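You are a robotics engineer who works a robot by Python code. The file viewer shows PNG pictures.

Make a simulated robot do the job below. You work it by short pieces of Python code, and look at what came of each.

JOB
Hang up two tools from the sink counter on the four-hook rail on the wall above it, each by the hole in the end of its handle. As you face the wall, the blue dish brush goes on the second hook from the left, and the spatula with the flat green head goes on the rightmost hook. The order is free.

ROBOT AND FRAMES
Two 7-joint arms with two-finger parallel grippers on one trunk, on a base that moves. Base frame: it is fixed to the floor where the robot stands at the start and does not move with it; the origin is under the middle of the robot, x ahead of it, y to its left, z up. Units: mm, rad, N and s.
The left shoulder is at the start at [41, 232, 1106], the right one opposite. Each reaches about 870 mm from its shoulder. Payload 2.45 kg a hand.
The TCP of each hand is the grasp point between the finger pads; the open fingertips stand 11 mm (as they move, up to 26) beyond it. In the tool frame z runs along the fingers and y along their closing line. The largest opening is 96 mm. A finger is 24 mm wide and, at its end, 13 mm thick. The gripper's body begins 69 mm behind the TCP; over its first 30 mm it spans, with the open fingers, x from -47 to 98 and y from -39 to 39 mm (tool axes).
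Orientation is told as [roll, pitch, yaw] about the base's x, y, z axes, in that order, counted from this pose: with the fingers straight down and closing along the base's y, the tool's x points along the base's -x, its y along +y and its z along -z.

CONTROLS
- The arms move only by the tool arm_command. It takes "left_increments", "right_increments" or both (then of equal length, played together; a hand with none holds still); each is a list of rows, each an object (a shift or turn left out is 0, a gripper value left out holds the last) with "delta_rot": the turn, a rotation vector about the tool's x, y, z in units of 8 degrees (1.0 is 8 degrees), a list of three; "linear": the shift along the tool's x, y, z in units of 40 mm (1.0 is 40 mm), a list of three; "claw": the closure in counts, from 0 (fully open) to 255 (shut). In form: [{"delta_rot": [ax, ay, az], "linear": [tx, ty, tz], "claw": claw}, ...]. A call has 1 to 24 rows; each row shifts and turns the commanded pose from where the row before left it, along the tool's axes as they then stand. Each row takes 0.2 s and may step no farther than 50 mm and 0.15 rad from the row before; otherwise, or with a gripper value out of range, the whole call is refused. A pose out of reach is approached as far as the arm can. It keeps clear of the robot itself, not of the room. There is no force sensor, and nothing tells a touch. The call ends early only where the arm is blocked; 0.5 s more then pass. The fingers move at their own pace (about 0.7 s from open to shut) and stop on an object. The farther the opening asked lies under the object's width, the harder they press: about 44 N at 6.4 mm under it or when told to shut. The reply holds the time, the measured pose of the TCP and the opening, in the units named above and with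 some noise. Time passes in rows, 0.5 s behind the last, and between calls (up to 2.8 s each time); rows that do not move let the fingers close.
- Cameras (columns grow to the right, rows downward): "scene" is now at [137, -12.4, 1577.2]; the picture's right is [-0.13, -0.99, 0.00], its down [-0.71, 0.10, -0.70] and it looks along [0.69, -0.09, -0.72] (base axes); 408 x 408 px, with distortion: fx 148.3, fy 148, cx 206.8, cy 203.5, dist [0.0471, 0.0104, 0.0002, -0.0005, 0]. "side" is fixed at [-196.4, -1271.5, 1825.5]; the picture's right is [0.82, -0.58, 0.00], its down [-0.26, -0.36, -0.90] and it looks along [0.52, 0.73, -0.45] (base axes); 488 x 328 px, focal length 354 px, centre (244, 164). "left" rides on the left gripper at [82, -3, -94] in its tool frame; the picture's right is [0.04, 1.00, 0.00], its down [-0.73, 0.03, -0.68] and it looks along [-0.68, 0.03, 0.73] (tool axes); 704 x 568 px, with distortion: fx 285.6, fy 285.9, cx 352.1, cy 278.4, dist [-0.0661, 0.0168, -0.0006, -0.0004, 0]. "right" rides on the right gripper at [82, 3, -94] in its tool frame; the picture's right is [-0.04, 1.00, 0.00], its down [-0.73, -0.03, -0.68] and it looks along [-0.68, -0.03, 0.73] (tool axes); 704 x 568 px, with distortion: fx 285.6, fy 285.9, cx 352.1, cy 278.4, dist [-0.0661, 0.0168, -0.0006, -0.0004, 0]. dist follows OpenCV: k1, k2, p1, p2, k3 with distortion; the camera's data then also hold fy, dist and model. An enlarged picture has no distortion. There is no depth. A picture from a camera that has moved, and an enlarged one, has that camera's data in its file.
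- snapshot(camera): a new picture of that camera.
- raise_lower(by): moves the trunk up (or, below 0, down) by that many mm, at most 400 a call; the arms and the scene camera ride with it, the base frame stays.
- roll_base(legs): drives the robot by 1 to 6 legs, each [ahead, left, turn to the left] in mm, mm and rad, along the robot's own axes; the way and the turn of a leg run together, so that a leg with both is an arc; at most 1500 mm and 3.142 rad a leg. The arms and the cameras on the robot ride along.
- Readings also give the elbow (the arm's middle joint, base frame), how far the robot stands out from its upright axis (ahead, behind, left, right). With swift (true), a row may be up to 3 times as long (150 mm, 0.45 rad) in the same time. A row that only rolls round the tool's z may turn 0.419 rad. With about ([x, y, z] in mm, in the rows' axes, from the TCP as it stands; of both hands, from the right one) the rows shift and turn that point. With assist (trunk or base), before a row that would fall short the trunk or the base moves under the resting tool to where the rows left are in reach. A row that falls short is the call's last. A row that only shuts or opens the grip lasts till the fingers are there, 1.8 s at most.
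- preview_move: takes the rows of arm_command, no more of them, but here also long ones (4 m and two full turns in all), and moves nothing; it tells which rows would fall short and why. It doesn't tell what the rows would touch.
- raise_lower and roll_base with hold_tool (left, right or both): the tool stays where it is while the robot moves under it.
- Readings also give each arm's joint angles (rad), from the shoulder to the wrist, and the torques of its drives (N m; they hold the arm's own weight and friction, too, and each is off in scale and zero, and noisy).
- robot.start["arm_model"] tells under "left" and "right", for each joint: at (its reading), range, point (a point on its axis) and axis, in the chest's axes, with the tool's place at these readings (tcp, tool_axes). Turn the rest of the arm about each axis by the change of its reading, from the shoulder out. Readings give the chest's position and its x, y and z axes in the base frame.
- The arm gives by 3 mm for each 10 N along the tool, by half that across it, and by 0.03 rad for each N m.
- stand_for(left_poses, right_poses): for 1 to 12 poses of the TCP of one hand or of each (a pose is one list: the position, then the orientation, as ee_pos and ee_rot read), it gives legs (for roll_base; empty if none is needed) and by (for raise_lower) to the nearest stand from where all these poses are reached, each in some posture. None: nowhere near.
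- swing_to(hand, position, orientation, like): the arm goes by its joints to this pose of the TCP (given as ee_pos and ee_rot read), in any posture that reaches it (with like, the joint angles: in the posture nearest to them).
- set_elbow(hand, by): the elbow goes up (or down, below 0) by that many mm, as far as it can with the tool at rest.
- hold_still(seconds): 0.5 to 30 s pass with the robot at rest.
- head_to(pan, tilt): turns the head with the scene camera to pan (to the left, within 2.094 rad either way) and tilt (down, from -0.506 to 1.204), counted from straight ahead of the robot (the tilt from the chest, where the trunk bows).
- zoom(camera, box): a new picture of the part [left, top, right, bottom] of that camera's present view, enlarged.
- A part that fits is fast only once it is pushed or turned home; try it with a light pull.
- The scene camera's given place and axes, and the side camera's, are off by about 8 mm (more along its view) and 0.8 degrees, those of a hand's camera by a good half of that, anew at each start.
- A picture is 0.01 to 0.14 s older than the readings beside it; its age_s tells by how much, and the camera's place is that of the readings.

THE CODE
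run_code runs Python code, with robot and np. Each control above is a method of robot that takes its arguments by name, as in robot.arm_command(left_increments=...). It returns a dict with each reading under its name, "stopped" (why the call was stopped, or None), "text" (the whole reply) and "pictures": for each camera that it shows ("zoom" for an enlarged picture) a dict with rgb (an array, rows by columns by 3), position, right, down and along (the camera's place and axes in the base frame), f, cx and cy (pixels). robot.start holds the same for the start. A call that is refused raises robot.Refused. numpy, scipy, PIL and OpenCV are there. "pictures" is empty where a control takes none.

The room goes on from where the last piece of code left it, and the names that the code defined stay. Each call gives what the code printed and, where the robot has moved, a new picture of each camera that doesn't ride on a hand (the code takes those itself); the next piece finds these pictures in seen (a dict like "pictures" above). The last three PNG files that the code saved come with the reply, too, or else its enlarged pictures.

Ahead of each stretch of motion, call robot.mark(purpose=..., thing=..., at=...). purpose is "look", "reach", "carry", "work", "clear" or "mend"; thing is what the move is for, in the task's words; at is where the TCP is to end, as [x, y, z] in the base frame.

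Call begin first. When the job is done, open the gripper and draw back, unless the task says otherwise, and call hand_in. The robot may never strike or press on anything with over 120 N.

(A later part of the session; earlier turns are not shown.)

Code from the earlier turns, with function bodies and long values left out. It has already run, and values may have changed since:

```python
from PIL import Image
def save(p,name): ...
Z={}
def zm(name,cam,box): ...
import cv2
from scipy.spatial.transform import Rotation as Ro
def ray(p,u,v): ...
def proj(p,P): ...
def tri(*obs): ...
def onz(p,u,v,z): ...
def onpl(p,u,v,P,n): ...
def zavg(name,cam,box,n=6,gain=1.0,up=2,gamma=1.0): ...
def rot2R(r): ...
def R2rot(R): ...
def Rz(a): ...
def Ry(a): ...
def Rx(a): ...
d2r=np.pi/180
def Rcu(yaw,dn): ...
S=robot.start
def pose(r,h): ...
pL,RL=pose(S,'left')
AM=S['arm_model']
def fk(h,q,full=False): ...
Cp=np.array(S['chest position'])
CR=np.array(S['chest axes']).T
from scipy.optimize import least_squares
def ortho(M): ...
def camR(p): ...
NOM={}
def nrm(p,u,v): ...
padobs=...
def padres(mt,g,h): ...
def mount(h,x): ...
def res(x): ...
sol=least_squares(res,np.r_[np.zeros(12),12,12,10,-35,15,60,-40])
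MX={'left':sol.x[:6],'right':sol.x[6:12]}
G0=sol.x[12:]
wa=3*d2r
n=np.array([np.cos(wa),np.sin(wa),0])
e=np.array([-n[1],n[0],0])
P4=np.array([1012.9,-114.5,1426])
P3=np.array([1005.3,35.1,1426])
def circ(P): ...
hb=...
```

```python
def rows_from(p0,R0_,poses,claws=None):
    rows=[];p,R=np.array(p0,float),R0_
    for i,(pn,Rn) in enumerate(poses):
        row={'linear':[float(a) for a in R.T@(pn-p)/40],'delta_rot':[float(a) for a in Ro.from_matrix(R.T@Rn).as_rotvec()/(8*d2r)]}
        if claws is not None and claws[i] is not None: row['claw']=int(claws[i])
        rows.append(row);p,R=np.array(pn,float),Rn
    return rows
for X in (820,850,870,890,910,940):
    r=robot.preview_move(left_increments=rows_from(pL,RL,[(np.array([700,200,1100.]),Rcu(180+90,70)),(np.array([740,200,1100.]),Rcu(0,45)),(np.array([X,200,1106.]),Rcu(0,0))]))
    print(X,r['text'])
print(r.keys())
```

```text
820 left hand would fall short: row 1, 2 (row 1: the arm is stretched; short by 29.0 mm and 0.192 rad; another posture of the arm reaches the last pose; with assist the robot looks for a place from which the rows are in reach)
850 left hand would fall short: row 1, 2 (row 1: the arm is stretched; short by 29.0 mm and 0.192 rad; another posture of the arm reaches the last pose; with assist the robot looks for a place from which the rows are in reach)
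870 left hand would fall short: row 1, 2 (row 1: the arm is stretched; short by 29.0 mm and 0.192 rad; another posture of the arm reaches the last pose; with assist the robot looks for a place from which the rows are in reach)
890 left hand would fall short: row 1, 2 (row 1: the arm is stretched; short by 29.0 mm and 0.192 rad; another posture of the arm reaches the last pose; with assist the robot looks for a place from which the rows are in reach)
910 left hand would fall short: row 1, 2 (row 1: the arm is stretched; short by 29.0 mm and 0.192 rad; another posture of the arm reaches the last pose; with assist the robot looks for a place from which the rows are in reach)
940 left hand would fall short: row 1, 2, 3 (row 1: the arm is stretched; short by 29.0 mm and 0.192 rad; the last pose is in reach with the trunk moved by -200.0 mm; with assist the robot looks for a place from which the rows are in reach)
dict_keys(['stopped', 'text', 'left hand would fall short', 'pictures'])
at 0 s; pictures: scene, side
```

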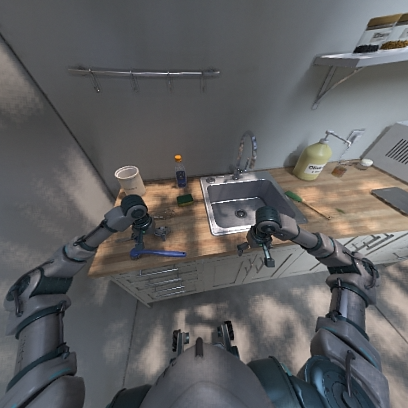

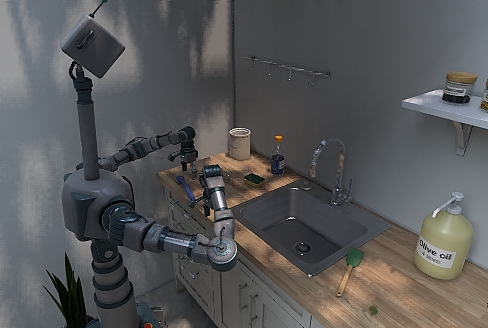

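```python
def chest(bx,by,bh,up,pitch):
    Rb=Rz(bh); piv=np.array([0,0,860+up]); Rc=Ry(pitch)
    return np.array([bx,by,0])+Rb@(piv+Rc@np.array([0,0,247.])),Rb@Rc
def ik(h,q0,p,R,C,qpref=None,it=60,w=0.05):
    Cp,CR=C; pt=CR.T@(p-Cp); Rt=CR.T@R; q=np.array(q0,float); rg=np.array(AM[h]['range'])
    for k in range(it):
        T,Rr,pts,axs=fk(h,q,True)
        er=np.r_[(pt-T)/300,Ro.from_matrix(Rt@Rr.T).as_rotvec()]
        J=np.vstack([np.cross(axs,T-pts).T/300,axs.T])
        Ji=J.T@np.linalg.inv(J@J.T+1e-4*np.eye(6))
        dq=Ji@er
        if k<it-15:
            mid=rg.mean(1); hw=(rg[:,1]-rg[:,0])/2
            g=-((q-mid)/hw)**5
            dq=dq+w*(np.eye(7)-Ji@J)@g
        dq*=min(1,0.2/np.abs(dq).max()+1e-12); q=np.clip(q+dq,rg[:,0],rg[:,1])
    T,Rr,pts,axs=fk(h,q,True)
    return q,np.linalg.norm(pt-T),np.linalg.norm(Ro.from_matrix(Rt@Rr.T).as_rotvec()),Cp+CR@pts[3]
def interp(a,b,N):
    (p0,Ra),(p1,Rb)=a,b; rv=Ro.from_matrix(Ra.T@Rb).as_rotvec()
    return [(p0+(p1-p0)*s,Ra@Ro.from_rotvec(rv*s).as_matrix()) for s in np.linspace(0,1,N+1)[1:]]
def follow(h,q,poses,C,show=1):
    for i,(p,R) in enumerate(poses):
        q,ep,er,el=ik(h,q,p,R,C,it=30)
        if (i+1)%show==0: print(np.round(p),np.round(q,2),round(ep,1),round(er,3),np.round(el))
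    return q
beta=30
def hangpose(hole,phi,L=85,H=23,yaw=3):
    f=Rz(yaw*d2r)@np.array([np.cos(phi*d2r),0,np.sin(phi*d2r)]); u=Rz(yaw*d2r)@np.array([-np.sin(phi*d2r),0,np.cos(phi*d2r)])
    return np.array(hole)-L*f+H*u,Rcu(yaw,90-beta-phi)
C0=chest(0,0,0,0,0.103)
g=(np.array([462,138,935.]),Rcu(-99,60))
q=follow('left',S['left_joint angles'],interp((pL,RL),g,8),C0,2)
C1=chest(160,-60,3*d2r,235,0.0)
gl=(C1[0]+C1[1]@C0[1].T@(g[0]-C0[0]),C1[1]@C0[1].T@g[1])
h0=hangpose([968,179,1452],15)
print('carry');q=follow('left',q,interp(gl,h0,12),C1,2)
print('hang');q=follow('left',q,[hangpose([968+x,179,z],ph) for x,z,ph in [(0,1430,15),(1,1424,30),(4,1420,45),(7,1418,60),(10,1418,75),(13,1417,88)]],C1)
```

```text
[486. 170. 983.] [ 1.67  0.72 -1.33  1.74  1.75 -1.76  1.39] 0.0 0.0 [ 317.  438. 1112.]
[478. 159. 967.] [ 1.68  0.77 -1.41  1.75  1.86 -1.6   1.7 ] 0.0 0.0 [ 307.  451. 1113.]
[470. 149. 951.] [ 1.64  0.84 -1.43  1.8   1.91 -1.45  2.01] 0.0 0.0 [ 293.  467. 1102.]
[462. 138. 935.] [ 1.59  0.91 -1.44  1.88  1.91 -1.27  2.35] 0.0 0.0 [ 276.  484. 1089.]
carry
[ 650.  114. 1256.] [ 1.65  0.9  -1.43  1.81  1.86 -1.22  2.57] 0.0 0.0 [ 386.  435. 1367.]
[ 696.  126. 1295.] [ 1.73  0.86 -1.44  1.72  1.77 -1.18  2.82] 0.0 0.0 [ 392.  427. 1386.]
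[ 742.  138. 1335.] [ 1.85  0.8  -1.53  1.61  1.7  -1.13  3.  ] 0.0 0.08 [ 400.  412. 1417.]
[ 788.  150. 1374.] [ 2.22  0.65 -2.05  1.45  1.9  -0.88  3.  ] 0.1 0.282 [ 392.  371. 1509.]
[ 834.  162. 1413.] [ 2.53  0.23 -2.57  1.28  2.65 -0.59  3.  ] 103.2 0.296 [ 372.  247. 1606.]
[ 880.  174. 1452.] [ 2.57  0.05 -2.57  1.14  2.81 -0.6   3.  ] 209.0 0.61 [ 369.  185. 1619.]
hang
[ 880.  174. 1430.] [ 2.62  0.03 -2.57  1.26  2.86 -0.5   3.  ] 245.3 0.651 [ 356.  178. 1628.]
[ 884.  175. 1401.] [ 2.76 -0.02 -2.57  1.73  2.86  0.15  3.  ] 335.3 0.786 [ 314.  158. 1652.]
[ 896.  175. 1376.] [ 2.55  0.15 -2.57  1.73  2.86  0.6   2.72] 268.6 0.718 [ 373.  220. 1612.]
[ 913.  176. 1356.] [ 2.01  0.47 -2.28  1.44  2.86  0.8   2.14] 53.0 0.357 [ 450.  324. 1460.]
[ 934.  177. 1342.] [ 1.65  0.5  -1.89  1.23  2.7   0.85  2.16] 0.0 0.0 [ 470.  329. 1358.]
[ 955.  178. 1333.] [ 1.44  0.38 -1.67  0.91  2.21  0.86  2.41] 0.0 0.0 [ 485.  288. 1297.]
at 0 s; pictures: none, as the robot has not moved
```

```python
def swivel_of(h,q):
    T,R,pts,axs=fk(h,q,True); s,el,w=pts[1],pts[3],pts[5]
    a=(w-s)/np.linalg.norm(w-s); d=np.array([0,0,-1.]); d-=a*(d@a); d/=np.linalg.norm(d)
    o=np.cross(a,d)*(1 if h=='left' else -1); v=el-s
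    return np.arctan2(v@o,v@d)
def ik_sw(h,q0,p,R,C,sw):
    Cp,CR=C; pt=CR.T@(p-Cp); Rt=CR.T@R
    def f(q):
        T,Rr=fk(h,q); return np.r_[(pt-T)/300,Ro.from_matrix(Rt@Rr.T).as_rotvec(),0.3*(swivel_of(h,q)-sw)]
    s=least_squares(f,q0,method='lm'); return s.x,np.abs(s.fun).max()
for h in ('left','right'): print(h,swivel_of(h,S[h+'_joint angles'])/d2r)
HP=[(0,1452,15),(0,1430,15),(1,1424,30),(4,1420,45),(7,1418,60),(10,1418,75),(13,1417,88)]
def scan(h,tipx,y,C,qs):
    for sw in (20,50,80):
        for q0 in qs:
            q=np.array(q0,float); out=[]
            for x,z,ph in HP:
                q,er=ik_sw(h,q,*hangpose([tipx+x,y,z],ph),C,sw*d2r); out.append(q.copy())
            out=np.array(out); print(h,sw,'first',np.round(out[0],2),'mid',np.round(out[4][4:],2),'last',np.round(out[-1],2),round(er,3))
scan('left',968,179,chest(160,-90,3*d2r,235,0),[[1.9,.4,-1.2,1,-1.6,1,.7]])
scan('left',968,179,chest(160,-230,3*d2r,235,0),[[1.9,.4,-1.2,1,1.6,-1,2.9]])
scan('right',984,-115,chest(175,70,3*d2r,235,0),[[1.9,.4,-1.2,1,-1.6,1,.7]])
```

```text
left 71.5616444786526
right 69.15873002060498
left 20 first [ 1.6   0.12 -0.32  0.85 -2.82  1.63  0.16] mid [-3.15  0.76  0.35] last [ 0.98  0.14 -0.33  0.91 -5.32  0.27  2.47] 0.0
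left 50 first [ 1.72  0.3  -0.83  0.85 -2.35  1.51  0.34] mid [-3.13  0.76  0.86] last [ 1.1   0.32 -0.83  0.91 -4.68  0.5   2.29] 0.0
left 80 first [ 1.91  0.39 -1.38  0.85 -1.89  1.32  0.46] mid [-3.11  0.75  1.37] last [ 1.31  0.42 -1.38  0.91 -4.29  0.73  2.38] 0.0
left 20 first [ 1.7   0.33 -0.36  0.62  0.48 -1.49  3.08] mid [ 0.39 -0.64  3.18] last [ 1.06  0.3  -0.23  0.7   0.11  0.32  3.41] 0.0
left 50 first [ 1.79  0.45 -0.9   0.62  0.97 -1.38  3.2 ] mid [ 0.34 -0.52  3.73] last [ 1.15  0.45 -0.76  0.7  -2.14 -0.42  6.12] 0.0
left 80 first [ 1.95  0.51 -1.48  0.62  1.45 -1.23  3.27] mid [ 0.15 -0.44  4.41] last [ 1.32  0.54 -1.33  0.7  -1.56 -0.6   6.02] 0.0
right 20 first [ 1.54  0.15 -0.31  1.02 -2.82  1.72  0.18] mid [-3.14  0.82  0.35] last [ 0.9   0.16 -0.31  1.08 -5.03  0.23  2.18] 0.0
right 50 first [ 1.67  0.36 -0.81  1.02 -2.34  1.58  0.41] mid [-3.12  0.82  0.86] last [ 1.04  0.38 -0.81  1.08 -4.54  0.51  2.12] 0.0
right 80 first [ 1.91  0.47 -1.37  1.02 -1.9   1.36  0.54] mid [-3.11  0.81  1.37] last [ 1.29  0.5  -1.37  1.08 -4.21  0.77  2.27] 0.0
at 0 s; pictures: none, as the robot has not moved
```

```python
def mapC(ps,Cfrom,Cto): 
    M=Cto[1]@Cfrom[1].T
    return [(Cto[0]+M@(p-Cfrom[0]),M@R) for p,R in ps]
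Cn=(Cp,CR)
C1=chest(160,-60,3*d2r,235,0.0)
hp=[hangpose([930,177,1460],15)]+[hangpose([968+x,179,z],ph) for x,z,ph in HP]
mid=[(np.array([650,150,1290.]),Rcu(-170,80)),(np.array([700,160,1370.]),Rcu(-260,75)),(np.array([770,170,1430.]),Rcu(-320,60))]
path=[(np.array([467,169,987.]),Rcu(-99,60)),g]+mapC(mid+hp,C1,Cn)
print(robot.preview_move(left_increments=rows_from(pL,RL,path))['text'])
q=np.array(S['left_joint angles'])
prev=(pL,RL)
for ps in path:
    q=follow('left',q,interp(prev,ps,5),Cn,5); prev=ps
```

```text
every row is in reach
[467. 169. 987.] [ 1.63  0.95 -1.34  1.84  1.99 -1.41  2.31] 0.0 0.0 [ 264.  494. 1103.]
[462. 138. 935.] [ 1.57  0.91 -1.41  1.88  1.9  -1.28  2.35] 0.0 0.0 [ 275.  483. 1086.]
[ 518.  183. 1003.] [ 1.86  0.59 -1.59  1.4   1.94 -1.85  0.99] 0.0 0.0 [ 338.  397. 1163.]
[ 576.  190. 1077.] [ 2.1   0.35 -1.84  1.09  1.86 -1.93 -0.78] 0.0 0.0 [ 347.  321. 1236.]
[ 652.  197. 1130.] [ 2.16  0.35 -1.81  1.09  1.56 -1.68 -1.84] 0.0 0.0 [ 338.  320. 1255.]
[ 727.  195. 1152.] [ 2.04  0.46 -1.6   1.1   1.39 -1.3  -2.48] 0.0 0.0 [ 340.  358. 1221.]
[ 764.  195. 1140.] [ 1.97  0.35 -1.53  0.86  1.35 -1.27 -2.61] 0.0 0.0 [ 358.  321. 1205.]
[ 762.  195. 1119.] [ 1.93  0.39 -1.52  0.93  1.31 -1.26 -2.57] 0.0 0.0 [ 358.  333. 1192.]
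[ 763.  195. 1090.] [ 1.86  0.55 -1.57  1.28  1.01 -1.03 -2.25] 0.0 0.0 [ 344.  384. 1163.]
[ 772.  195. 1063.] [ 1.73  0.61 -1.57  1.42  0.56 -0.89 -1.94] 0.0 0.0 [ 339.  403. 1123.]
[ 787.  195. 1041.] [ 1.53  0.6  -1.48  1.4   0.03 -0.8  -1.67] 0.0 0.0 [ 338.  400. 1067.]
[ 806.  195. 1025.] [ 1.34  0.51 -1.33  1.23 -0.57 -0.71 -1.34] 0.0 0.0 [ 340.  373. 1010.]
[ 827.  195. 1014.] [ 1.26  0.36 -1.26  0.91 -1.19 -0.71 -0.86] 0.0 0.0 [349. 325. 983.]
at 0 s; pictures: scene, side
```

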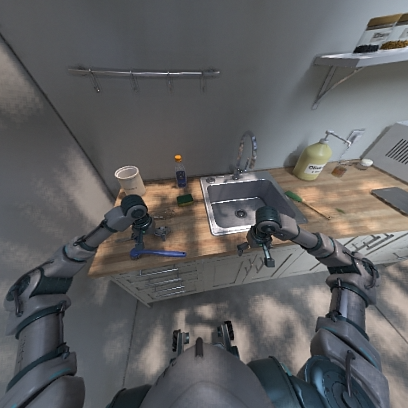

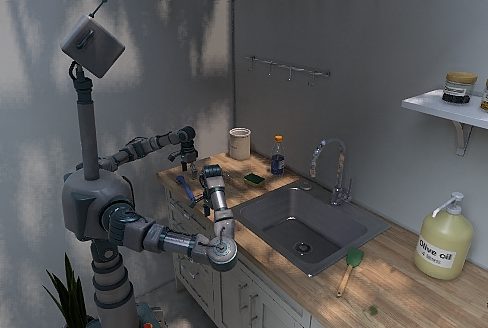

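```python
V={}
def grab(name,cam,boxes=()):
    ps=[robot.snapshot(camera=cam)['pictures'][cam]]
    for b in boxes: ps.append(robot.zoom(camera=cam,box=list(b))['pictures']['zoom'])
    V[name]={'cam':cam,'pics':ps}; return ps
def tiles(x0,y0,x1,y1,nx,ny):
    xs=np.linspace(x0,x1,nx+1).round().astype(int); ys=np.linspace(y0,y1,ny+1).round().astype(int)
    return [(int(xs[i]),int(ys[j]),int(xs[i+1]),int(ys[j+1])) for i in range(nx) for j in range(ny)]
HT=tiles(0,0,704,440,3,3)
grab('L0','left',HT); grab('R0','right',HT)
grab('S0','scene',tiles(85,160,385,290,5,2)); grab('D0','side',tiles(150,140,470,320,4,3))
last=S
def toolpose(h):
    c=robot.snapshot(camera=h)['pictures'][h]
    R=camR(c)@NOM[h][1].T; return c['position']-R@NOM[h][0],R
def smooth(N):
    s=np.linspace(0,1,N+1)[1:]; return 0.5*s+0.5*(3*s**2-2*s**3)
def line(a,b,N):
    (p0,Ra),(p1,Rb)=a,b; rv=Ro.from_matrix(Ra.T@Rb).as_rotvec()
    return [(p0+(p1-p0)*s,Ra@Ro.from_rotvec(rv*s).as_matrix()) for s in smooth(N)]
LOG=[]
def go(h,poses,claws=None,start=None,**kw):
    global last
    p,R=start if start is not None else toolpose(h)
    r=robot.arm_command(**{h+'_increments':rows_from(p,R,poses,claws)},**kw); last=r
    p2,R2=toolpose(h); LOG.append((h,r,p2,R2))
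    print('stopped',r['stopped'],'t',r['t'],'pos',p2,'read',r[h+'_ee_pos'],'err',p2-poses[-1][0],Ro.from_matrix(R2@poses[-1][1].T).as_rotvec(),'gap',r[h+'_finger_gap'],'q',r[h+'_joint angles'],'chest',r['chest position'])
    return r
pre=(np.array([466.5,168.6,987.]),Rcu(-99,60))
robot.mark(purpose='reach',thing='blue dish brush',at=[466.5,168.6,987.])
N=14
go('left',line(toolpose('left'),pre,N),claws=[int(100*(i+1)/N) for i in range(N)])
ps=grab('L1','left',HT); save(ps[0],'L1.png')
```

```text
stopped None t 3.3 pos [466.006 166.079 984.928] read [465.3, 165.2, 986.3] err [-0.494 -2.521 -2.072] [ 0.004  0.004 -0.   ] gap 58.7 q [1.567, 0.953, -1.248, 1.871, 1.958, -1.447, 2.344] chest [26.7, -4.8, 1104.8]
at 3 s; pictures: scene, side, L1.png
```

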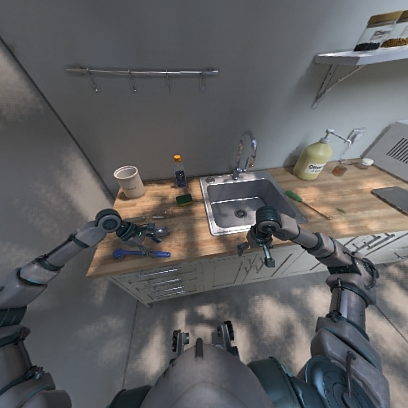

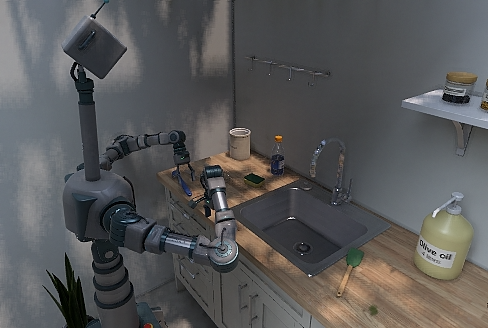

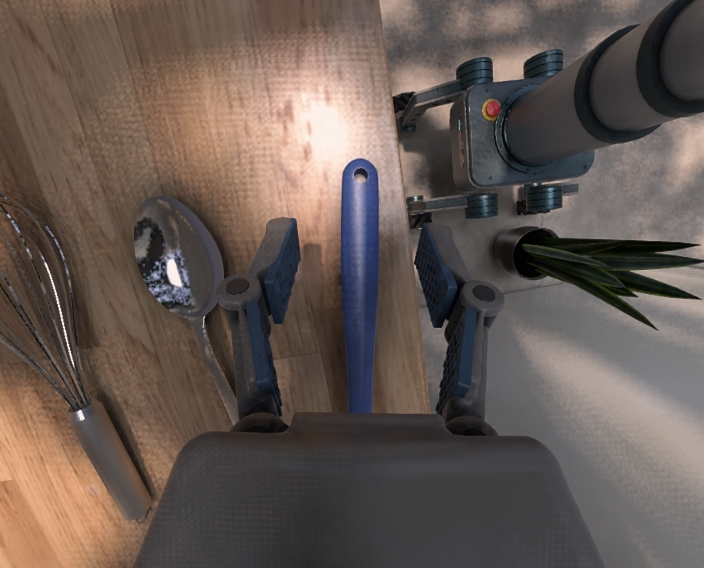

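```python
CX={'left':np.r_[MX['left'][:3]*[0,1,0],0,0,0],'right':np.r_[MX['right'][:3]*[0,1,0],0,0,0],'scene':np.zeros(6),'side':np.zeros(6)}
def corr(p,cam,x=None):
    # corrected camera pose; x: shift+rotation in tool frame (hands) or camera frame
    x=CX[cam] if x is None else x
    Rc=camR(p); t=np.array(p['position'],float); dR=cv2.Rodrigues(np.array(x[3:6],float))[0]
    if cam in NOM:
        Rt=Rc@NOM[cam][1].T; return t+Rt@x[:3],Rt@dR@NOM[cam][1]
    return t+Rc@x[:3],Rc@dR
def cp(p,cam,x=None):
    t,R=corr(p,cam,x); q=dict(p); q.update(position=t,right=R[:,0],down=R[:,1],along=R[:,2]); return q
def ortho_img(name,x0,x1,y0,y1,z,res=0.4):
    v=V[name]; t,R=corr(v['pics'][0],v['cam'])
    X,Y=np.meshgrid(np.arange(x1,x0,-res),np.arange(y1,y0,-res),indexing='ij')
    c=(np.stack([X,Y,np.full_like(X,z)],-1)-t)@R; ok=c[...,2]>1
    a,b=c[...,0]/c[...,2],c[...,1]/c[...,2]; out=np.zeros(X.shape+(3,),np.uint8)
    for p in v['pics']:
        aa,bb=a,b
        if 'dist' in p:
            k=p['dist'];r2=a*a+b*b;s=1+k[0]*r2+k[1]*r2*r2
            aa=a*s+2*k[2]*a*b+k[3]*(r2+2*a*a); bb=b*s+k[2]*(r2+2*b*b)+2*k[3]*a*b
        u=(aa*p['f']+p['cx']).astype(np.float32); w=(bb*p.get('fy',p['f'])+p['cy']).astype(np.float32)
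        H,W=p['rgb'].shape[:2]; m=ok&(u>0)&(u<W-1)&(w>0)&(w<H-1)
        im=cv2.remap(p['rgb'],u,w,cv2.INTER_LINEAR); out[m]=im[m]
    return out
A=ortho_img('L0',410,700,-60,330,912);B=ortho_img('L1',410,700,-60,330,912)
Image.fromarray(np.vstack([A,B])).save('o.png')
```

```text
at 3 s; pictures: o.png
```

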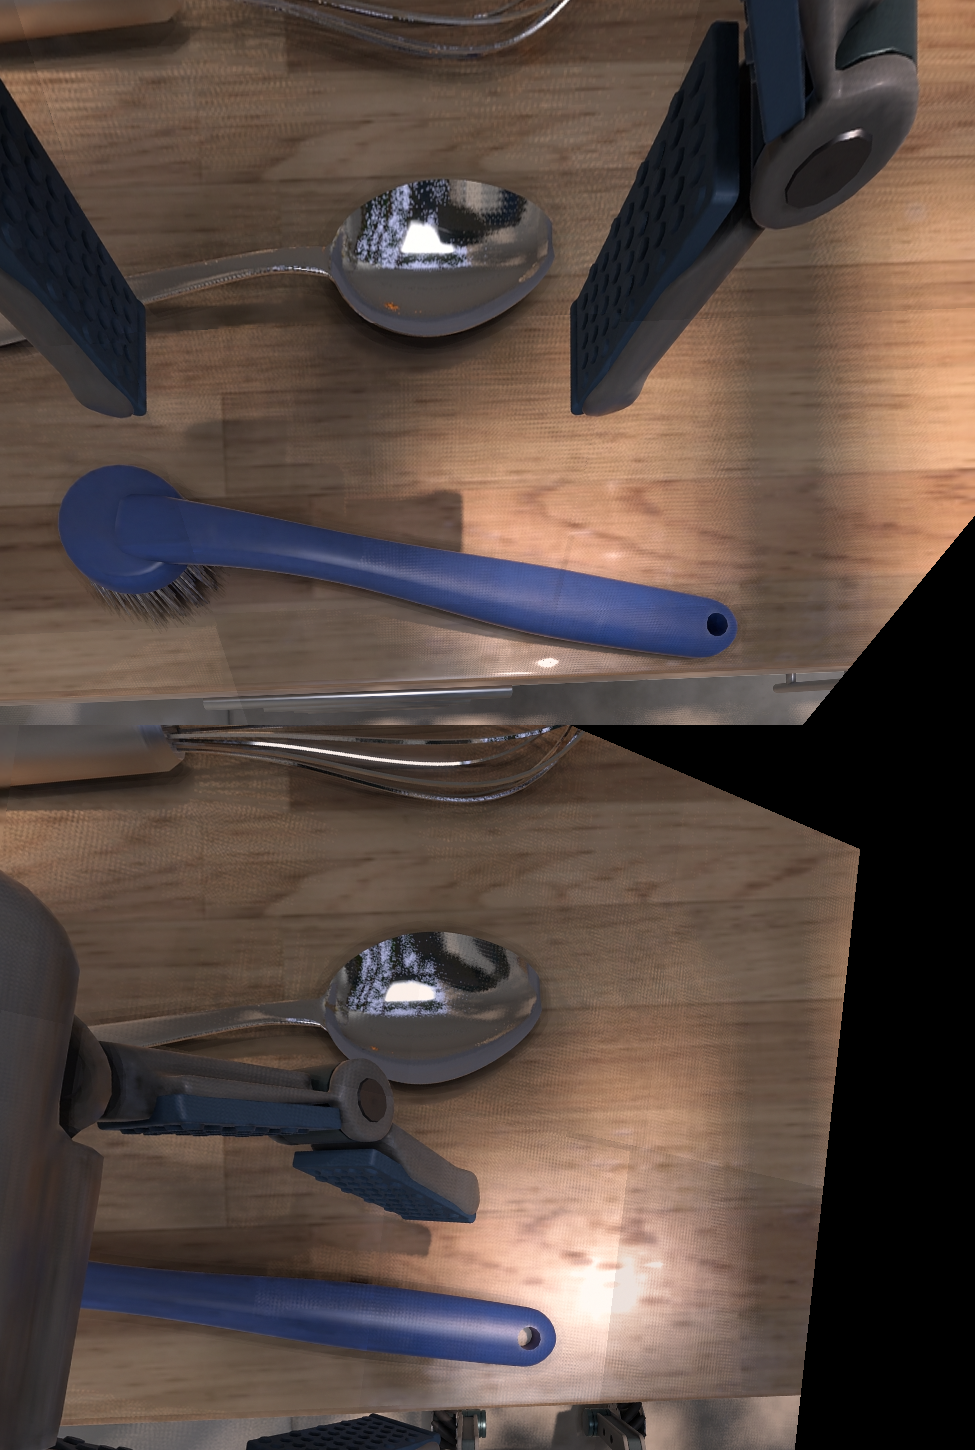

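```python
zavg('s_br3','scene',[100,205,190,285],n=3,up=2)
zavg('d_br3','side',[155,140,236,205],n=3,up=2)
print(last['text'])
```

```text
s_br3 (816, 816, 3) 1383.4 970.5 26.5
d_br3 (656, 976, 3) 3573.8 977.9 242.7
t: 3.3
left_ee_pos: [465.3, 165.2, 986.3]
left_ee_rot: [0.001, 0.521, 1.413]
left_finger_gap: 58.7
left_joint angles: [1.567, 0.953, -1.248, 1.871, 1.958, -1.447, 2.344]
left_joint torques: [17.09, 7.77, 8.47, -0.59, 0.52, 0.65, -0.06]
left_elbow: [262.5, 497.2, 1093.0]
right_ee_pos: [387.4, -239.1, 997.7]
right_ee_rot: [0.002, 0.003, 0.0]
right_finger_gap: 96.1
right_joint angles: [1.426, 0.937, -0.927, 2.196, -1.428, 2.014, -1.899]
right_joint torques: [13.71, 2.58, 7.2, -1.6, 0.21, 0.2, 0.07]
right_elbow: [261.1, -494.0, 1066.3]
left joints allow a turn about the tool's z of: [5.411, -0.698]
trunk travel left (down, up): [-275.0, 292.0]
robot x, y, heading: [-1.1, -2.1, -0.001]
stands out: [538.0, 275.0, 567.0, 575.0]
chest position: [26.7, -4.8, 1104.8]
chest axes: [[0.9944, 0.0, -0.106], [0.0004, 1.0, 0.0039], [0.106, -0.0039, 0.9944]]
head pan, tilt: [-0.133, 0.796]
at 3 s; pictures: s_br3.png, d_br3.png
```

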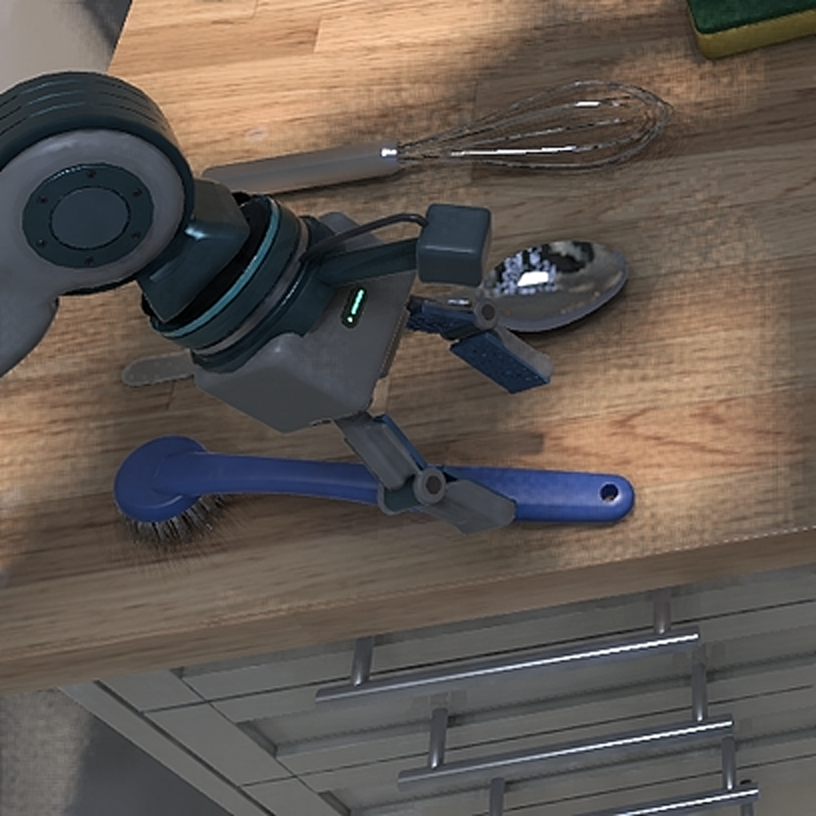

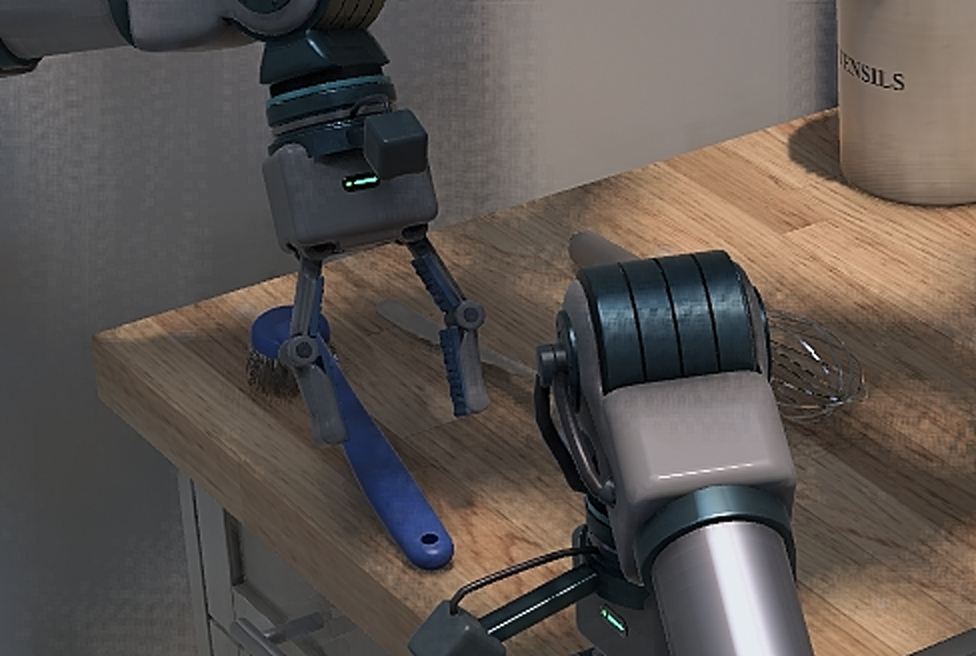

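```python
def woodmask(im):
    f=cv2.GaussianBlur(im,(0,0),1.5).astype(float); r,g,b=f[...,0],f[...,1],f[...,2]
    return ((r>1.25*b)&(r>1.12*g)&(r>55)).astype(np.uint8)
def feat(im,res):
    g=np.log(im.astype(np.float32).sum(2)+10); return cv2.GaussianBlur(g,(0,0),0.9/res)-cv2.GaussianBlur(g,(0,0),4/res)
def match(na,nb,box,z,res=0.5,half=16,srch=16,step=14,thr=0.7):
    x0,x1,y0,y1=box; A=ortho_img(na,*box,z,res);B=ortho_img(nb,*box,z,res)
    k=np.ones((int(8/res),)*2,np.uint8)
    mA,mB=cv2.erode(woodmask(A),k),cv2.erode(woodmask(B),k); fA,fB=feat(A,res),feat(B,res)
    h=int(half/res); s=int(srch/res); out=[]
    ta,Ra=corr(V[na]['pics'][0],V[na]['cam']); tb,Rb=corr(V[nb]['pics'][0],V[nb]['cam'])
    for i in range(h,A.shape[0]-h,int(step/res)):
        for j in range(h,A.shape[1]-h,int(step/res)):
            if mA[i-h:i+h+1,j-h:j+h+1].mean()<0.995: continue
            i0,j0=max(0,i-h-s),max(0,j-h-s)
            c=cv2.matchTemplate(fB[i0:i+h+s+1,j0:j+h+s+1],fA[i-h:i+h+1,j-h:j+h+1],cv2.TM_CCOEFF_NORMED)
            a,b=np.unravel_index(c.argmax(),c.shape)
            if c[a,b]<thr or a in(0,c.shape[0]-1) or b in (0,c.shape[1]-1): continue
            ii,jj=i0+a+h,j0+b+h
            if mB[ii-h:ii+h+1,jj-h:jj+h+1].mean()<0.99: continue
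            da=0.5*(c[a-1,b]-c[a+1,b])/(c[a-1,b]-2*c[a,b]+c[a+1,b]); db=0.5*(c[a,b-1]-c[a,b+1])/(c[a,b-1]-2*c[a,b]+c[a,b+1])
            PA=np.array([x1-i*res,y1-j*res,z]); PB=np.array([x1-(ii+da)*res,y1-(jj+db)*res,z])
            ca=Ra.T@(PA-ta); cb=Rb.T@(PB-tb)
            out.append((ca/np.linalg.norm(ca),cb/np.linalg.norm(cb),PA,PB,c[a,b]))
    print(na,nb,len(out),'median shift',np.median([o[3]-o[2] for o in out],0) if out else None)
    return out
M={}
M['L0','L1']=match('L0','L1',(425,700,-60,330),912,thr=0.6,half=13,step=10)
for o in M['L0','L1'][::3]: print(o[2][:2],(o[3]-o[2])[:2],round(o[4],2))
```

```text
L0 L1 105 median shift [-4.189  0.378  0.   ]
[677.  87.] [-6.142  3.488] 0.87
[667.  97.] [-5.789  1.546] 0.95
[657. 287.] [-4.952 -2.175] 0.92
[657. 257.] [-5.192 -1.598] 0.86
[657. 227.] [-5.218 -1.323] 0.88
[657. 197.] [-5.072 -0.396] 0.97
[657. 107.] [-5.386  1.098] 0.94
[647. 287.] [-4.591 -2.109] 0.91
[647. 257.] [-4.575 -1.625] 0.93
[647. 227.] [-4.683 -1.048] 0.91
[647. 197.] [-4.865 -0.388] 0.98
[647. 167.] [-4.984 -0.084] 0.96
[647. 137.] [-4.927  0.404] 0.94
[647. 107.] [-4.999  0.686] 0.96
[637. 267.] [-4.449 -1.63 ] 0.96
[637. 237.] [-4.279 -1.176] 0.94
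[637. 207.] [-4.319 -0.823] 0.98
[627. 277.] [-4.141 -2.248] 0.94
[627. 247.] [-4.182 -1.388] 0.95
[627. 217.] [-4.171 -1.129] 0.98
[617. 247.] [-3.817 -1.281] 0.93
[587.   7.] [-3.709  9.513] 0.71
[567.  17.] [-3.187  1.929] 0.8
[557.  17.] [-2.592  2.499] 0.93
[547.  17.] [-2.502  3.037] 0.89
[537.  37.] [-2.633  0.974] 0.81
[537.   7.] [-2.233 14.497] 0.63
[527.  37.] [-2.616  1.048] 0.71
[517. 107.] [-1.775  0.842] 0.74
[517.  77.] [-2.33   0.517] 0.7
[517.  47.] [-1.987  0.879] 0.64
[507. 117.] [-1.737  0.023] 0.76
[507.  37.] [-2.062  0.686] 0.78
[497.  37.] [-1.753  0.258] 0.85
[487.  37.] [-1.642  0.599] 0.91
at 3 s; pictures: none, as the robot has not moved
```

```python
grab('S1','scene',tiles(85,160,385,290,5,2)); grab('D1','side',tiles(150,140,470,320,4,3))
M['L1','S1']=match('L1','S1',(425,700,-100,330),908,thr=0.65,half=20,step=14,srch=28,res=0.8)
M['L0','S1']=match('L0','S1',(425,700,-100,400),908,thr=0.65,half=20,step=14,srch=28,res=0.8)
M['L0','D1']=match('L0','D1',(425,700,-100,400),908,thr=0.65,half=20,step=14,srch=35,res=0.8)
M['L1','D1']=match('L1','D1',(425,700,-100,400),908,thr=0.65,half=20,step=14,srch=35,res=0.8)
M['S1','D1']=match('S1','D1',(425,1000,-1100,400),908,thr=0.7,half=30,step=35,srch=40,res=1.0)
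M['R0','L1']=match('R0','L1',(425,700,-200,200),908,thr=0.65,half=18,step=14,srch=25,res=0.8)
M['R0','S1']=match('R0','S1',(425,700,-700,100),908,thr=0.65,half=18,step=14,srch=28,res=0.8)
CAMS=['left','right','scene','side']
ZC=908.
PTS=[]   # hand-picked tie points: list of list of (view, unit ray in camera frame)
def ba(verbose=True,padw=0.25):
    global ZC,G0
    data={k:(np.array([o[0] for o in m]),np.array([o[1] for o in m])) for k,m in M.items() if len(m)}
    def f(x,rep=False):
        cx={c:x[6*i:6*i+6] for i,c in enumerate(CAMS)}; z=x[24]; out=[]
        ps={n_:corr(v['pics'][0],v['cam'],cx[v['cam']]) for n_,v in V.items()}
        for (a,b),(ra,rb) in data.items():
            P=[];D=0
            for n_,r in ((a,ra),(b,rb)):
                t,R=ps[n_]; d=r@R.T; s=(z-t[2])/d[:,2]; P.append(t+d*s[:,None]); D=D+(0.0012*s)**2
            er=(P[0]-P[1])[:,:2]; sg=np.sqrt(0.25**2+D)[:,None]*max(1,np.sqrt(len(ra)/25))
            if rep: print(a,b,len(ra),'med abs',np.median(np.abs(er),0),'med',np.median(er,0))
            u=er/sg; out.append((u/(1+(np.linalg.norm(u,axis=1)[:,None]*max(1,np.sqrt(len(ra)/25))/2)**2)**0.45).ravel())
        for obs in PTS:
            A=np.zeros((3,3));b_=np.zeros(3);rr=[]
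            for n_,r,sg in obs:
                t,R=ps[n_]; d=R@r; Mm=(np.eye(3)-np.outer(d,d))/sg; A+=Mm@Mm;b_+=Mm@Mm@t; rr.append((Mm,t))
            P=np.linalg.solve(A,b_); es=[Mm@(P-t) for Mm,t in rr]; out+=es
            if rep: print('pt',P,[(o[0],round(float(np.linalg.norm(e_)*o[2]),2)) for o,e_ in zip(obs,es)])
        for c in CAMS:
            out.append(cx[c][:3]/(3.5 if c in NOM else 7)); out.append(cx[c][3:]/(0.006 if c in NOM else 0.011))
        for h in NOM: out.append(padw*np.array(padres(mount(h,cx[h]),x[25:],h)))
        out.append([(x[27]-10.5)/1.0])
        return np.concatenate([np.ravel(o) for o in out])
    s=least_squares(f,np.r_[np.concatenate([CX[c] for c in CAMS]),ZC,G0],x_scale=np.r_[np.tile([1,1,1,.003,.003,.003],4),1,np.ones(7)])
    sd=np.sqrt(np.diag(np.linalg.inv(s.jac.T@s.jac)))
    for i,c in enumerate(CAMS):
        CX[c]=s.x[6*i:6*i+6]; print(c,CX[c][:3],np.round(CX[c][3:]*1000,1),'sd',np.round(sd[6*i:6*i+3],1),np.round(sd[6*i+3:6*i+6]*1000,1))
    ZC=s.x[24]; G0=s.x[25:]; print('zc',ZC,sd[24],'pad',G0)
    if verbose: f(s.x,True)
ba()
```

```text
L1 S1 5 median shift [19.096 -0.962  0.   ]
L0 S1 26 median shift [14.398 -0.068  0.   ]
L0 D1 2 median shift [-10.748 -15.042   0.   ]
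L1 D1 0 median shift None
S1 D1 48 median shift [-32.437 -16.053   0.   ]
R0 L1 67 median shift [-2.608 -2.76   0.   ]
R0 S1 31 median shift [17.293 -4.031  0.   ]
left [-1.898 -0.93   3.186] [ 8.6 10.9  9.7] sd [0.4 0.3 0.8] [0.9 1.6 1.7]
right [-4.831  2.267  1.822] [ 7.9  1.  -3.8] sd [0.4 0.4 0.8] [1.6 1.4 1.2]
scene [ 0.694 11.783  0.986] [-5.2  0.7 -2.7] sd [2.1 2.8 1.4] [3.6 2.7 1.5]
side [-4.615 -4.035 10.85 ] [1.1 1.6 3.8] sd [5.  4.2 5.2] [2.2 2.7 2.5]
zc 907.0695724153907 0.6748808186499068 pad [ 12.245  11.636  11.242 -31.116  12.527  60.794 -34.021]
L0 L1 105 med abs [0.192 0.191] med [ 0.033 -0.044]
L1 S1 5 med abs [0.136 0.173] med [-0.096  0.161]
L0 S1 26 med abs [0.1   0.141] med [-0.041 -0.008]
L0 D1 2 med abs [0.453 0.467] med [0.427 0.173]
S1 D1 48 med abs [0.168 0.424] med [-0.061  0.231]
R0 L1 67 med abs [0.161 0.144] med [-0.009  0.021]
R0 S1 31 med abs [0.075 0.259] med [-0.009  0.005]
at 3 s; pictures: 180_zoom.png, 181_zoom.png, 182_zoom.png
```

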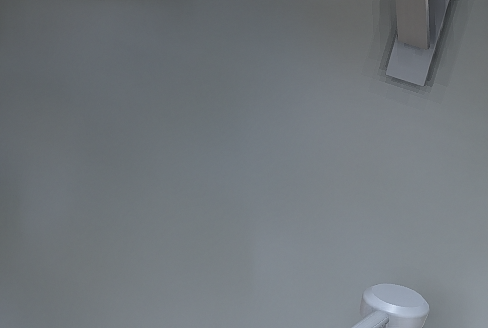

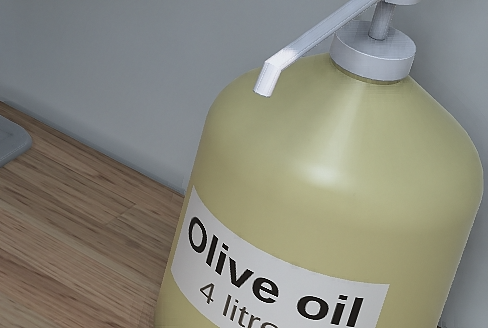

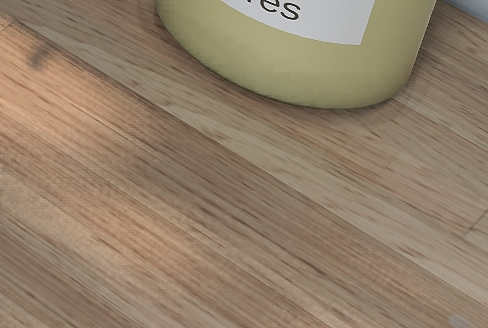

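```python
def C_(name,cam): return cp(Z[name],cam)
p=zavg('l1_hole','left',[302,130,420,225],n=2,up=1,gain=1.3)
p=zavg('l1_handle','left',[190,140,530,415],n=2,up=1,gain=1.3)
```

```text
l1_hole (570, 704, 3) 1663.3 298.5 880.9
l1_handle (570, 704, 3) 570.2 334.7 286.2
at 3 s; pictures: l1_hole.png, l1_handle.png
```

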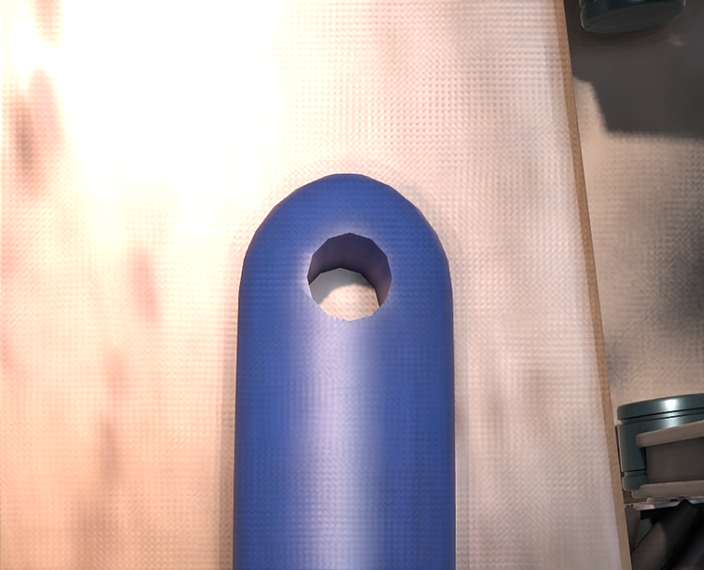

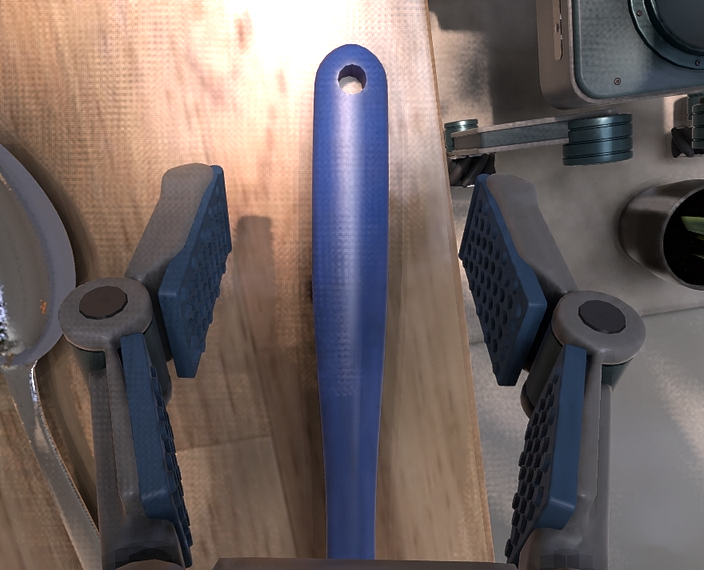

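```python
Hb,er=tri((C_('l1_hole','left'),349.5,276.5),(C_('s_br3','scene'),609,492),(C_('d_br3','side'),430,539)); print('hole',Hb,er)
print('head',tri((C_('s_br3','scene'),160,474),(C_('d_br3','side'),290,322)))
c=C_('l1_hole','left'); dist=(Hb-c['position'])@c['along']; print('dia',85/c['f']*dist,'width',214/c['f']*dist,'end',onz(c,346,174,Hb[2]-4)-Hb)
for t in (5,6,7,8,9,10): print(t,onz(c,343,309,Hb[2]-t)-Hb)
c=C_('l1_handle','left')
for v,a,b in [(90,314,387),(150,313,388),(250,312,388),(320,315,386),(400,320,381),(480,325,377),(550,328,374)]:
    for z in (915,925):
        A,B=onz(c,a,v,z),onz(c,b,v,z); print(v,z,(A+B)/2,np.linalg.norm(A-B).round(1))
# handle silhouettes from side and scene, cut with the handle's vertical plane
hd=np.array([np.cos(-96*d2r),np.sin(-96*d2r),0]); nn=np.array([-hd[1],hd[0],0])
for nm,cam,pts in [('s_br3','scene',[(560,495),(520,494),(360,481),(300,477),(230,474)]),('d_br3','side',[(415,520),(392,490),(372,455),(355,420),(338,385)])]:
    for u,v in pts:
        P=onpl(C_(nm,cam),u,v,Hb,nn); print(nm,round((P-Hb)@hd,1),round(P[2],1))
```

```text
hole [456.525 117.955 920.708] [0.1, 0.3, 0.4]
head (array([483.221, 325.821, 943.312]), [0.3, 0.3])
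dia 8.852472187516671 width 22.287400566218437 end [ -1.032 -10.819  -4.   ]
5 [ 0.892  2.435 -5.   ]
6 [ 0.84   2.324 -6.   ]
7 [ 0.788  2.214 -7.   ]
8 [ 0.737  2.103 -8.   ]
9 [ 0.685  1.993 -9.   ]
10 [  0.633   1.882 -10.   ]
90 915 [457.197 120.291 915.   ] 23.0
90 925 [457.723 121.397 925.   ] 21.7
150 915 [459.451 138.508 915.   ] 24.1
150 925 [459.858 138.647 925.   ] 22.8
250 915 [463.602 170.687 915.   ] 25.4
250 925 [463.788 169.117 925.   ] 24.0
320 915 [466.412 194.74  915.   ] 24.3
320 925 [466.449 191.893 925.   ] 23.0
400 915 [470.018 223.859 915.   ] 21.6
400 925 [469.864 219.465 925.   ] 20.4
480 915 [473.683 254.936 915.   ] 19.0
480 925 [473.334 248.891 925.   ] 18.0
550 915 [477.257 283.848 915.   ] 17.3
550 925 [476.719 276.268 925.   ] 16.4
s_br3 -24.1 919.6
s_br3 -43.1 921.8
s_br3 -114.8 939.9
s_br3 -141.2 945.6
s_br3 -172.2 950.5
d_br3 -20.9 920.4
d_br3 -51.7 921.8
d_br3 -78.0 928.9
d_br3 -99.9 938.4
d_br3 -122.2 948.1
at 3 s; pictures: none, as the robot has not moved
```

```python
hd=np.array([np.cos(-97.3*d2r),np.sin(-97.3*d2r),0])
gp=Hb-76*hd; gp[0]+=0.3; gp[2]=940
gB=(gp,Rcu(-97.3,66)); print(gp)
robot.mark(purpose='reach',thing='blue dish brush',at=[float(a) for a in gp])
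go('left',line(toolpose('left'),gB,5))
ps=grab('L2','left',HT); save(ps[0],'L2.png')
zavg('d_br4','side',[155,140,236,205],n=2,up=2)
```

```text
[466.482 193.339 940.   ]
stopped None t 4.8 pos [467.08  188.176 940.33 ] read [468.3, 188.0, 940.6] err [ 0.598 -5.163  0.33 ] [ 0.003  0.003 -0.005] gap 58.7 q [1.506, 1.007, -1.306, 1.895, 1.843, -1.424, 2.309] chest [27.3, -14.0, 1109.8]
d_br4 (656, 976, 3) 3573.8 977.9 242.7
at 5 s; pictures: scene, side, L2.png, d_br4.png
```

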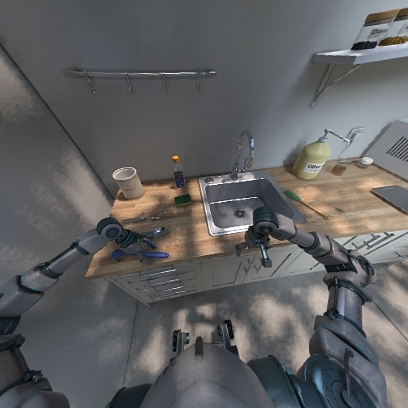

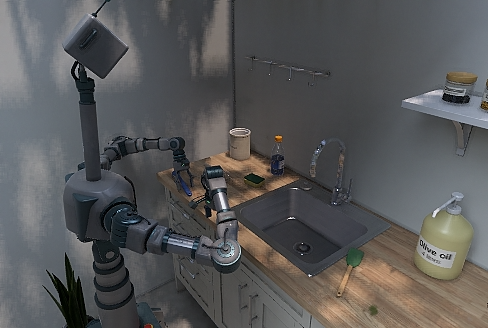

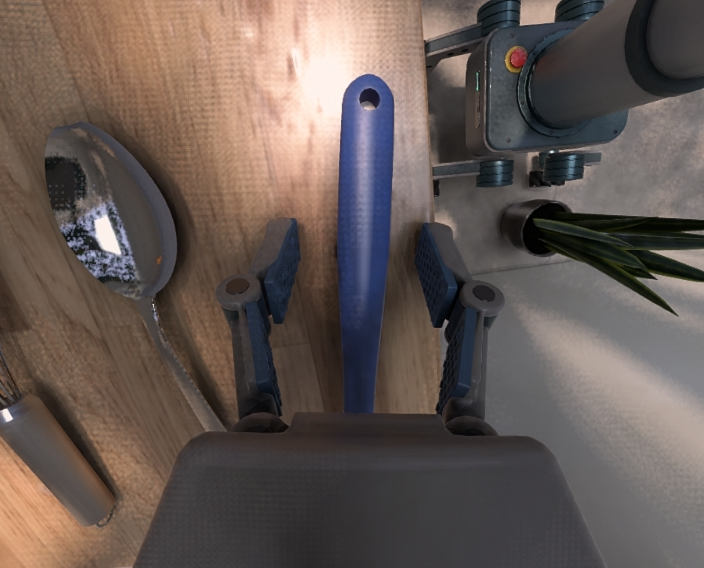

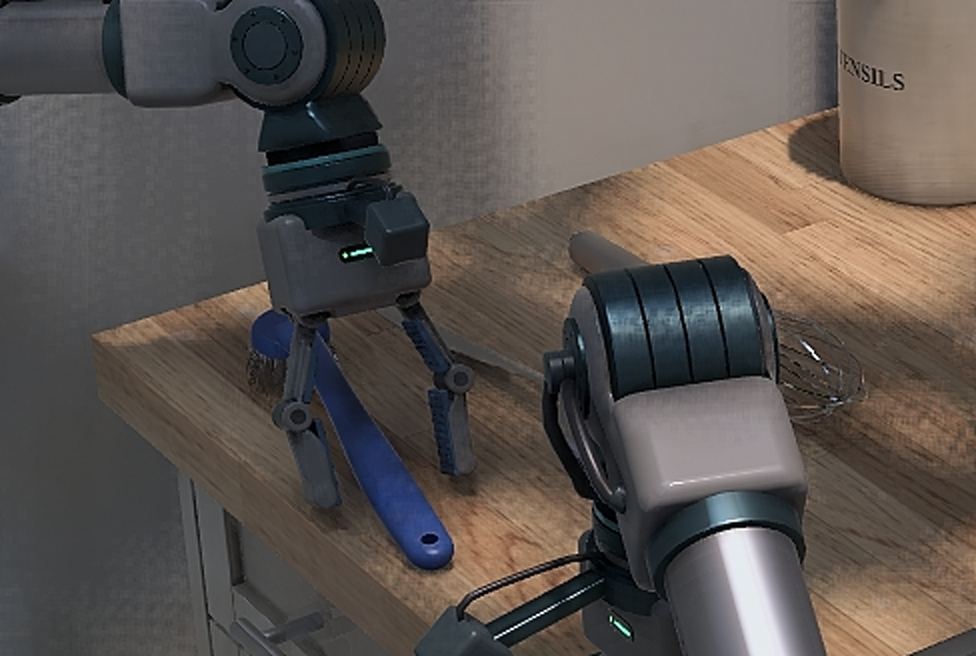

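```python
M['L1','L2']=match('L1','L2',(425,700,0,330),ZC,thr=0.7,half=11,step=9,srch=8)
M['L0','L2']=match('L0','L2',(425,700,0,330),ZC,thr=0.65,half=11,step=9,srch=8)
ba()
p=zavg('l2_hole','left',[310,55,428,150],n=2,up=1,gain=1.3)
print(last['text'])
```

```text
L1 L2 117 median shift [0.144 0.503 0.   ]
L0 L2 87 median shift [-0.032  0.447  0.   ]
left [-1.189 -1.428  2.638] [6.5 8.6 8.7] sd [0.2 0.3 0.7] [0.7 1.2 1.3]
right [-4.835  2.32   1.069] [ 6.9  1.7 -4.3] sd [0.4 0.4 0.7] [1.5 1.3 1.2]
scene [ 0.383 11.497  0.684] [-5.3  0.6 -2.6] sd [2.1 2.7 1.4] [3.5 2.7 1.5]
side [-5.204 -4.434 12.205] [1.3 1.5 3.7] sd [5.  4.2 5.1] [2.2 2.7 2.4]
zc 907.9860582424396 0.6126906769598505 pad [ 12.3    11.719  10.886 -31.686   9.443  63.92  -31.786]
L0 L1 105 med abs [0.246 0.239] med [-0.034  0.028]
L1 S1 5 med abs [0.122 0.116] med [0.122 0.087]
L0 S1 26 med abs [0.124 0.179] med [-0.114  0.09 ]
L0 D1 2 med abs [0.461 0.646] med [0.39  0.193]
S1 D1 48 med abs [0.163 0.436] med [-0.071  0.256]
R0 L1 67 med abs [0.181 0.137] med [-0.072 -0.02 ]
R0 S1 31 med abs [0.102 0.287] med [0.05  0.012]
L1 L2 117 med abs [0.495 0.402] med [-0.07  -0.282]
L0 L2 87 med abs [0.18  0.215] med [ 0.105 -0.045]
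l2_hole (570, 704, 3) 1592.0 252.9 1293.5
t: 4.8
left_ee_pos: [468.3, 188.0, 940.6]
left_ee_rot: [0.003, 0.416, 1.436]
left_finger_gap: 58.7
left_joint angles: [1.506, 1.007, -1.306, 1.895, 1.843, -1.424, 2.309]
left_joint torques: [16.4, 15.69, 9.82, -1.05, 0.53, 0.39, -0.1]
left_elbow: [249.0, 508.6, 1085.4]
right_ee_pos: [387.0, -242.6, 995.4]
right_ee_rot: [0.003, 0.003, 0.0]
right_finger_gap: 96.1
right_joint angles: [1.421, 0.918, -0.941, 2.199, -1.438, 2.014, -1.88]
right_joint torques: [14.34, 2.37, 7.6, -1.39, 0.21, 0.19, 0.09]
right_elbow: [263.9, -488.1, 1072.8]
left joints allow a turn about the tool's z of: [5.236, -0.698]
trunk travel left (down, up): [-275.0, 292.0]
robot x, y, heading: [-1.1, -1.9, -0.001]
stands out: [535.0, 276.0, 567.0, 580.0]
chest position: [27.3, -14.0, 1109.8]
chest axes: [[0.9947, 0.0011, -0.1031], [0.0003, 0.9999, 0.0134], [0.1031, -0.0134, 0.9946]]
head pan, tilt: [-0.133, 0.796]
at 5 s; pictures: l2_hole.png
```

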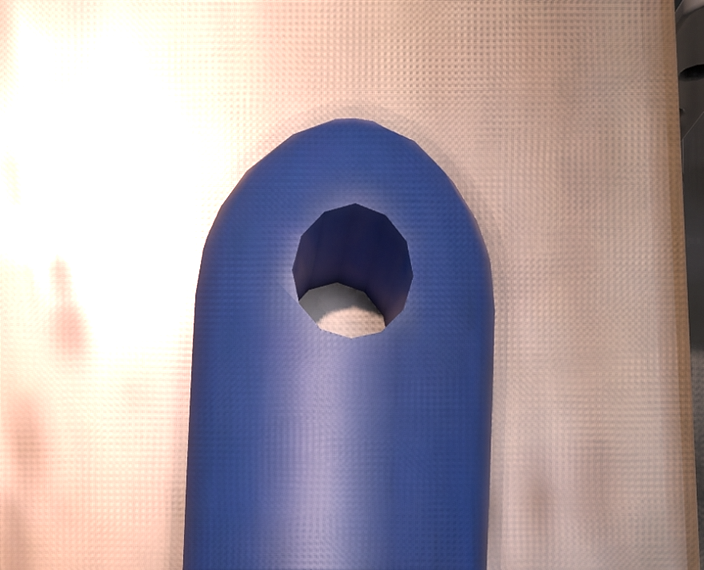

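```python
qn=np.array(last['left_joint angles']); pn,Rn=toolpose('left')
print('swivel',swivel_of('left',qn)/d2r)
for sw in (80,65,55,45,35,110,125,140):
    q,er=ik_sw('left',qn,pn+[0,5,0],Rn,Cn,sw*d2r); print(sw,np.round(q,2),np.round(Cp+CR@fk('left',q,True)[2][3]))
zavg('s_elb','scene',[0,150,130,330],n=2,up=2,gain=1.5)
```

```text
swivel 80.82191030325102
80 [ 1.51  0.97 -1.29  1.87  1.83 -1.45  2.33] [ 257.  498. 1078.]
65 [ 1.21  0.88 -0.89  1.87  1.68 -1.67  2.37] [ 262.  480. 1017.]
55 [ 1.07  0.78 -0.67  1.87  1.59 -1.81  2.38] [266. 459. 979.]
45 [ 0.97  0.67 -0.5   1.87  1.49 -1.96  2.38] [271. 432. 946.]
35 [ 0.9   0.54 -0.35  1.87  1.38 -2.1   2.35] [276. 400. 918.]
110 [ 2.19  0.9  -2.18  1.87  2.19 -1.06  2.14] [ 251.  485. 1205.]
125 [ 2.4   0.76 -2.51  1.87  2.43 -0.89  1.96] [ 251.  455. 1262.]
140 [ 2.53  0.58 -2.75  1.87  2.74 -0.78  1.71] [ 253.  411. 1309.]
s_elb (816, 816, 3) 698.8 982.9 248.3
at 5 s; pictures: s_elb.png
```

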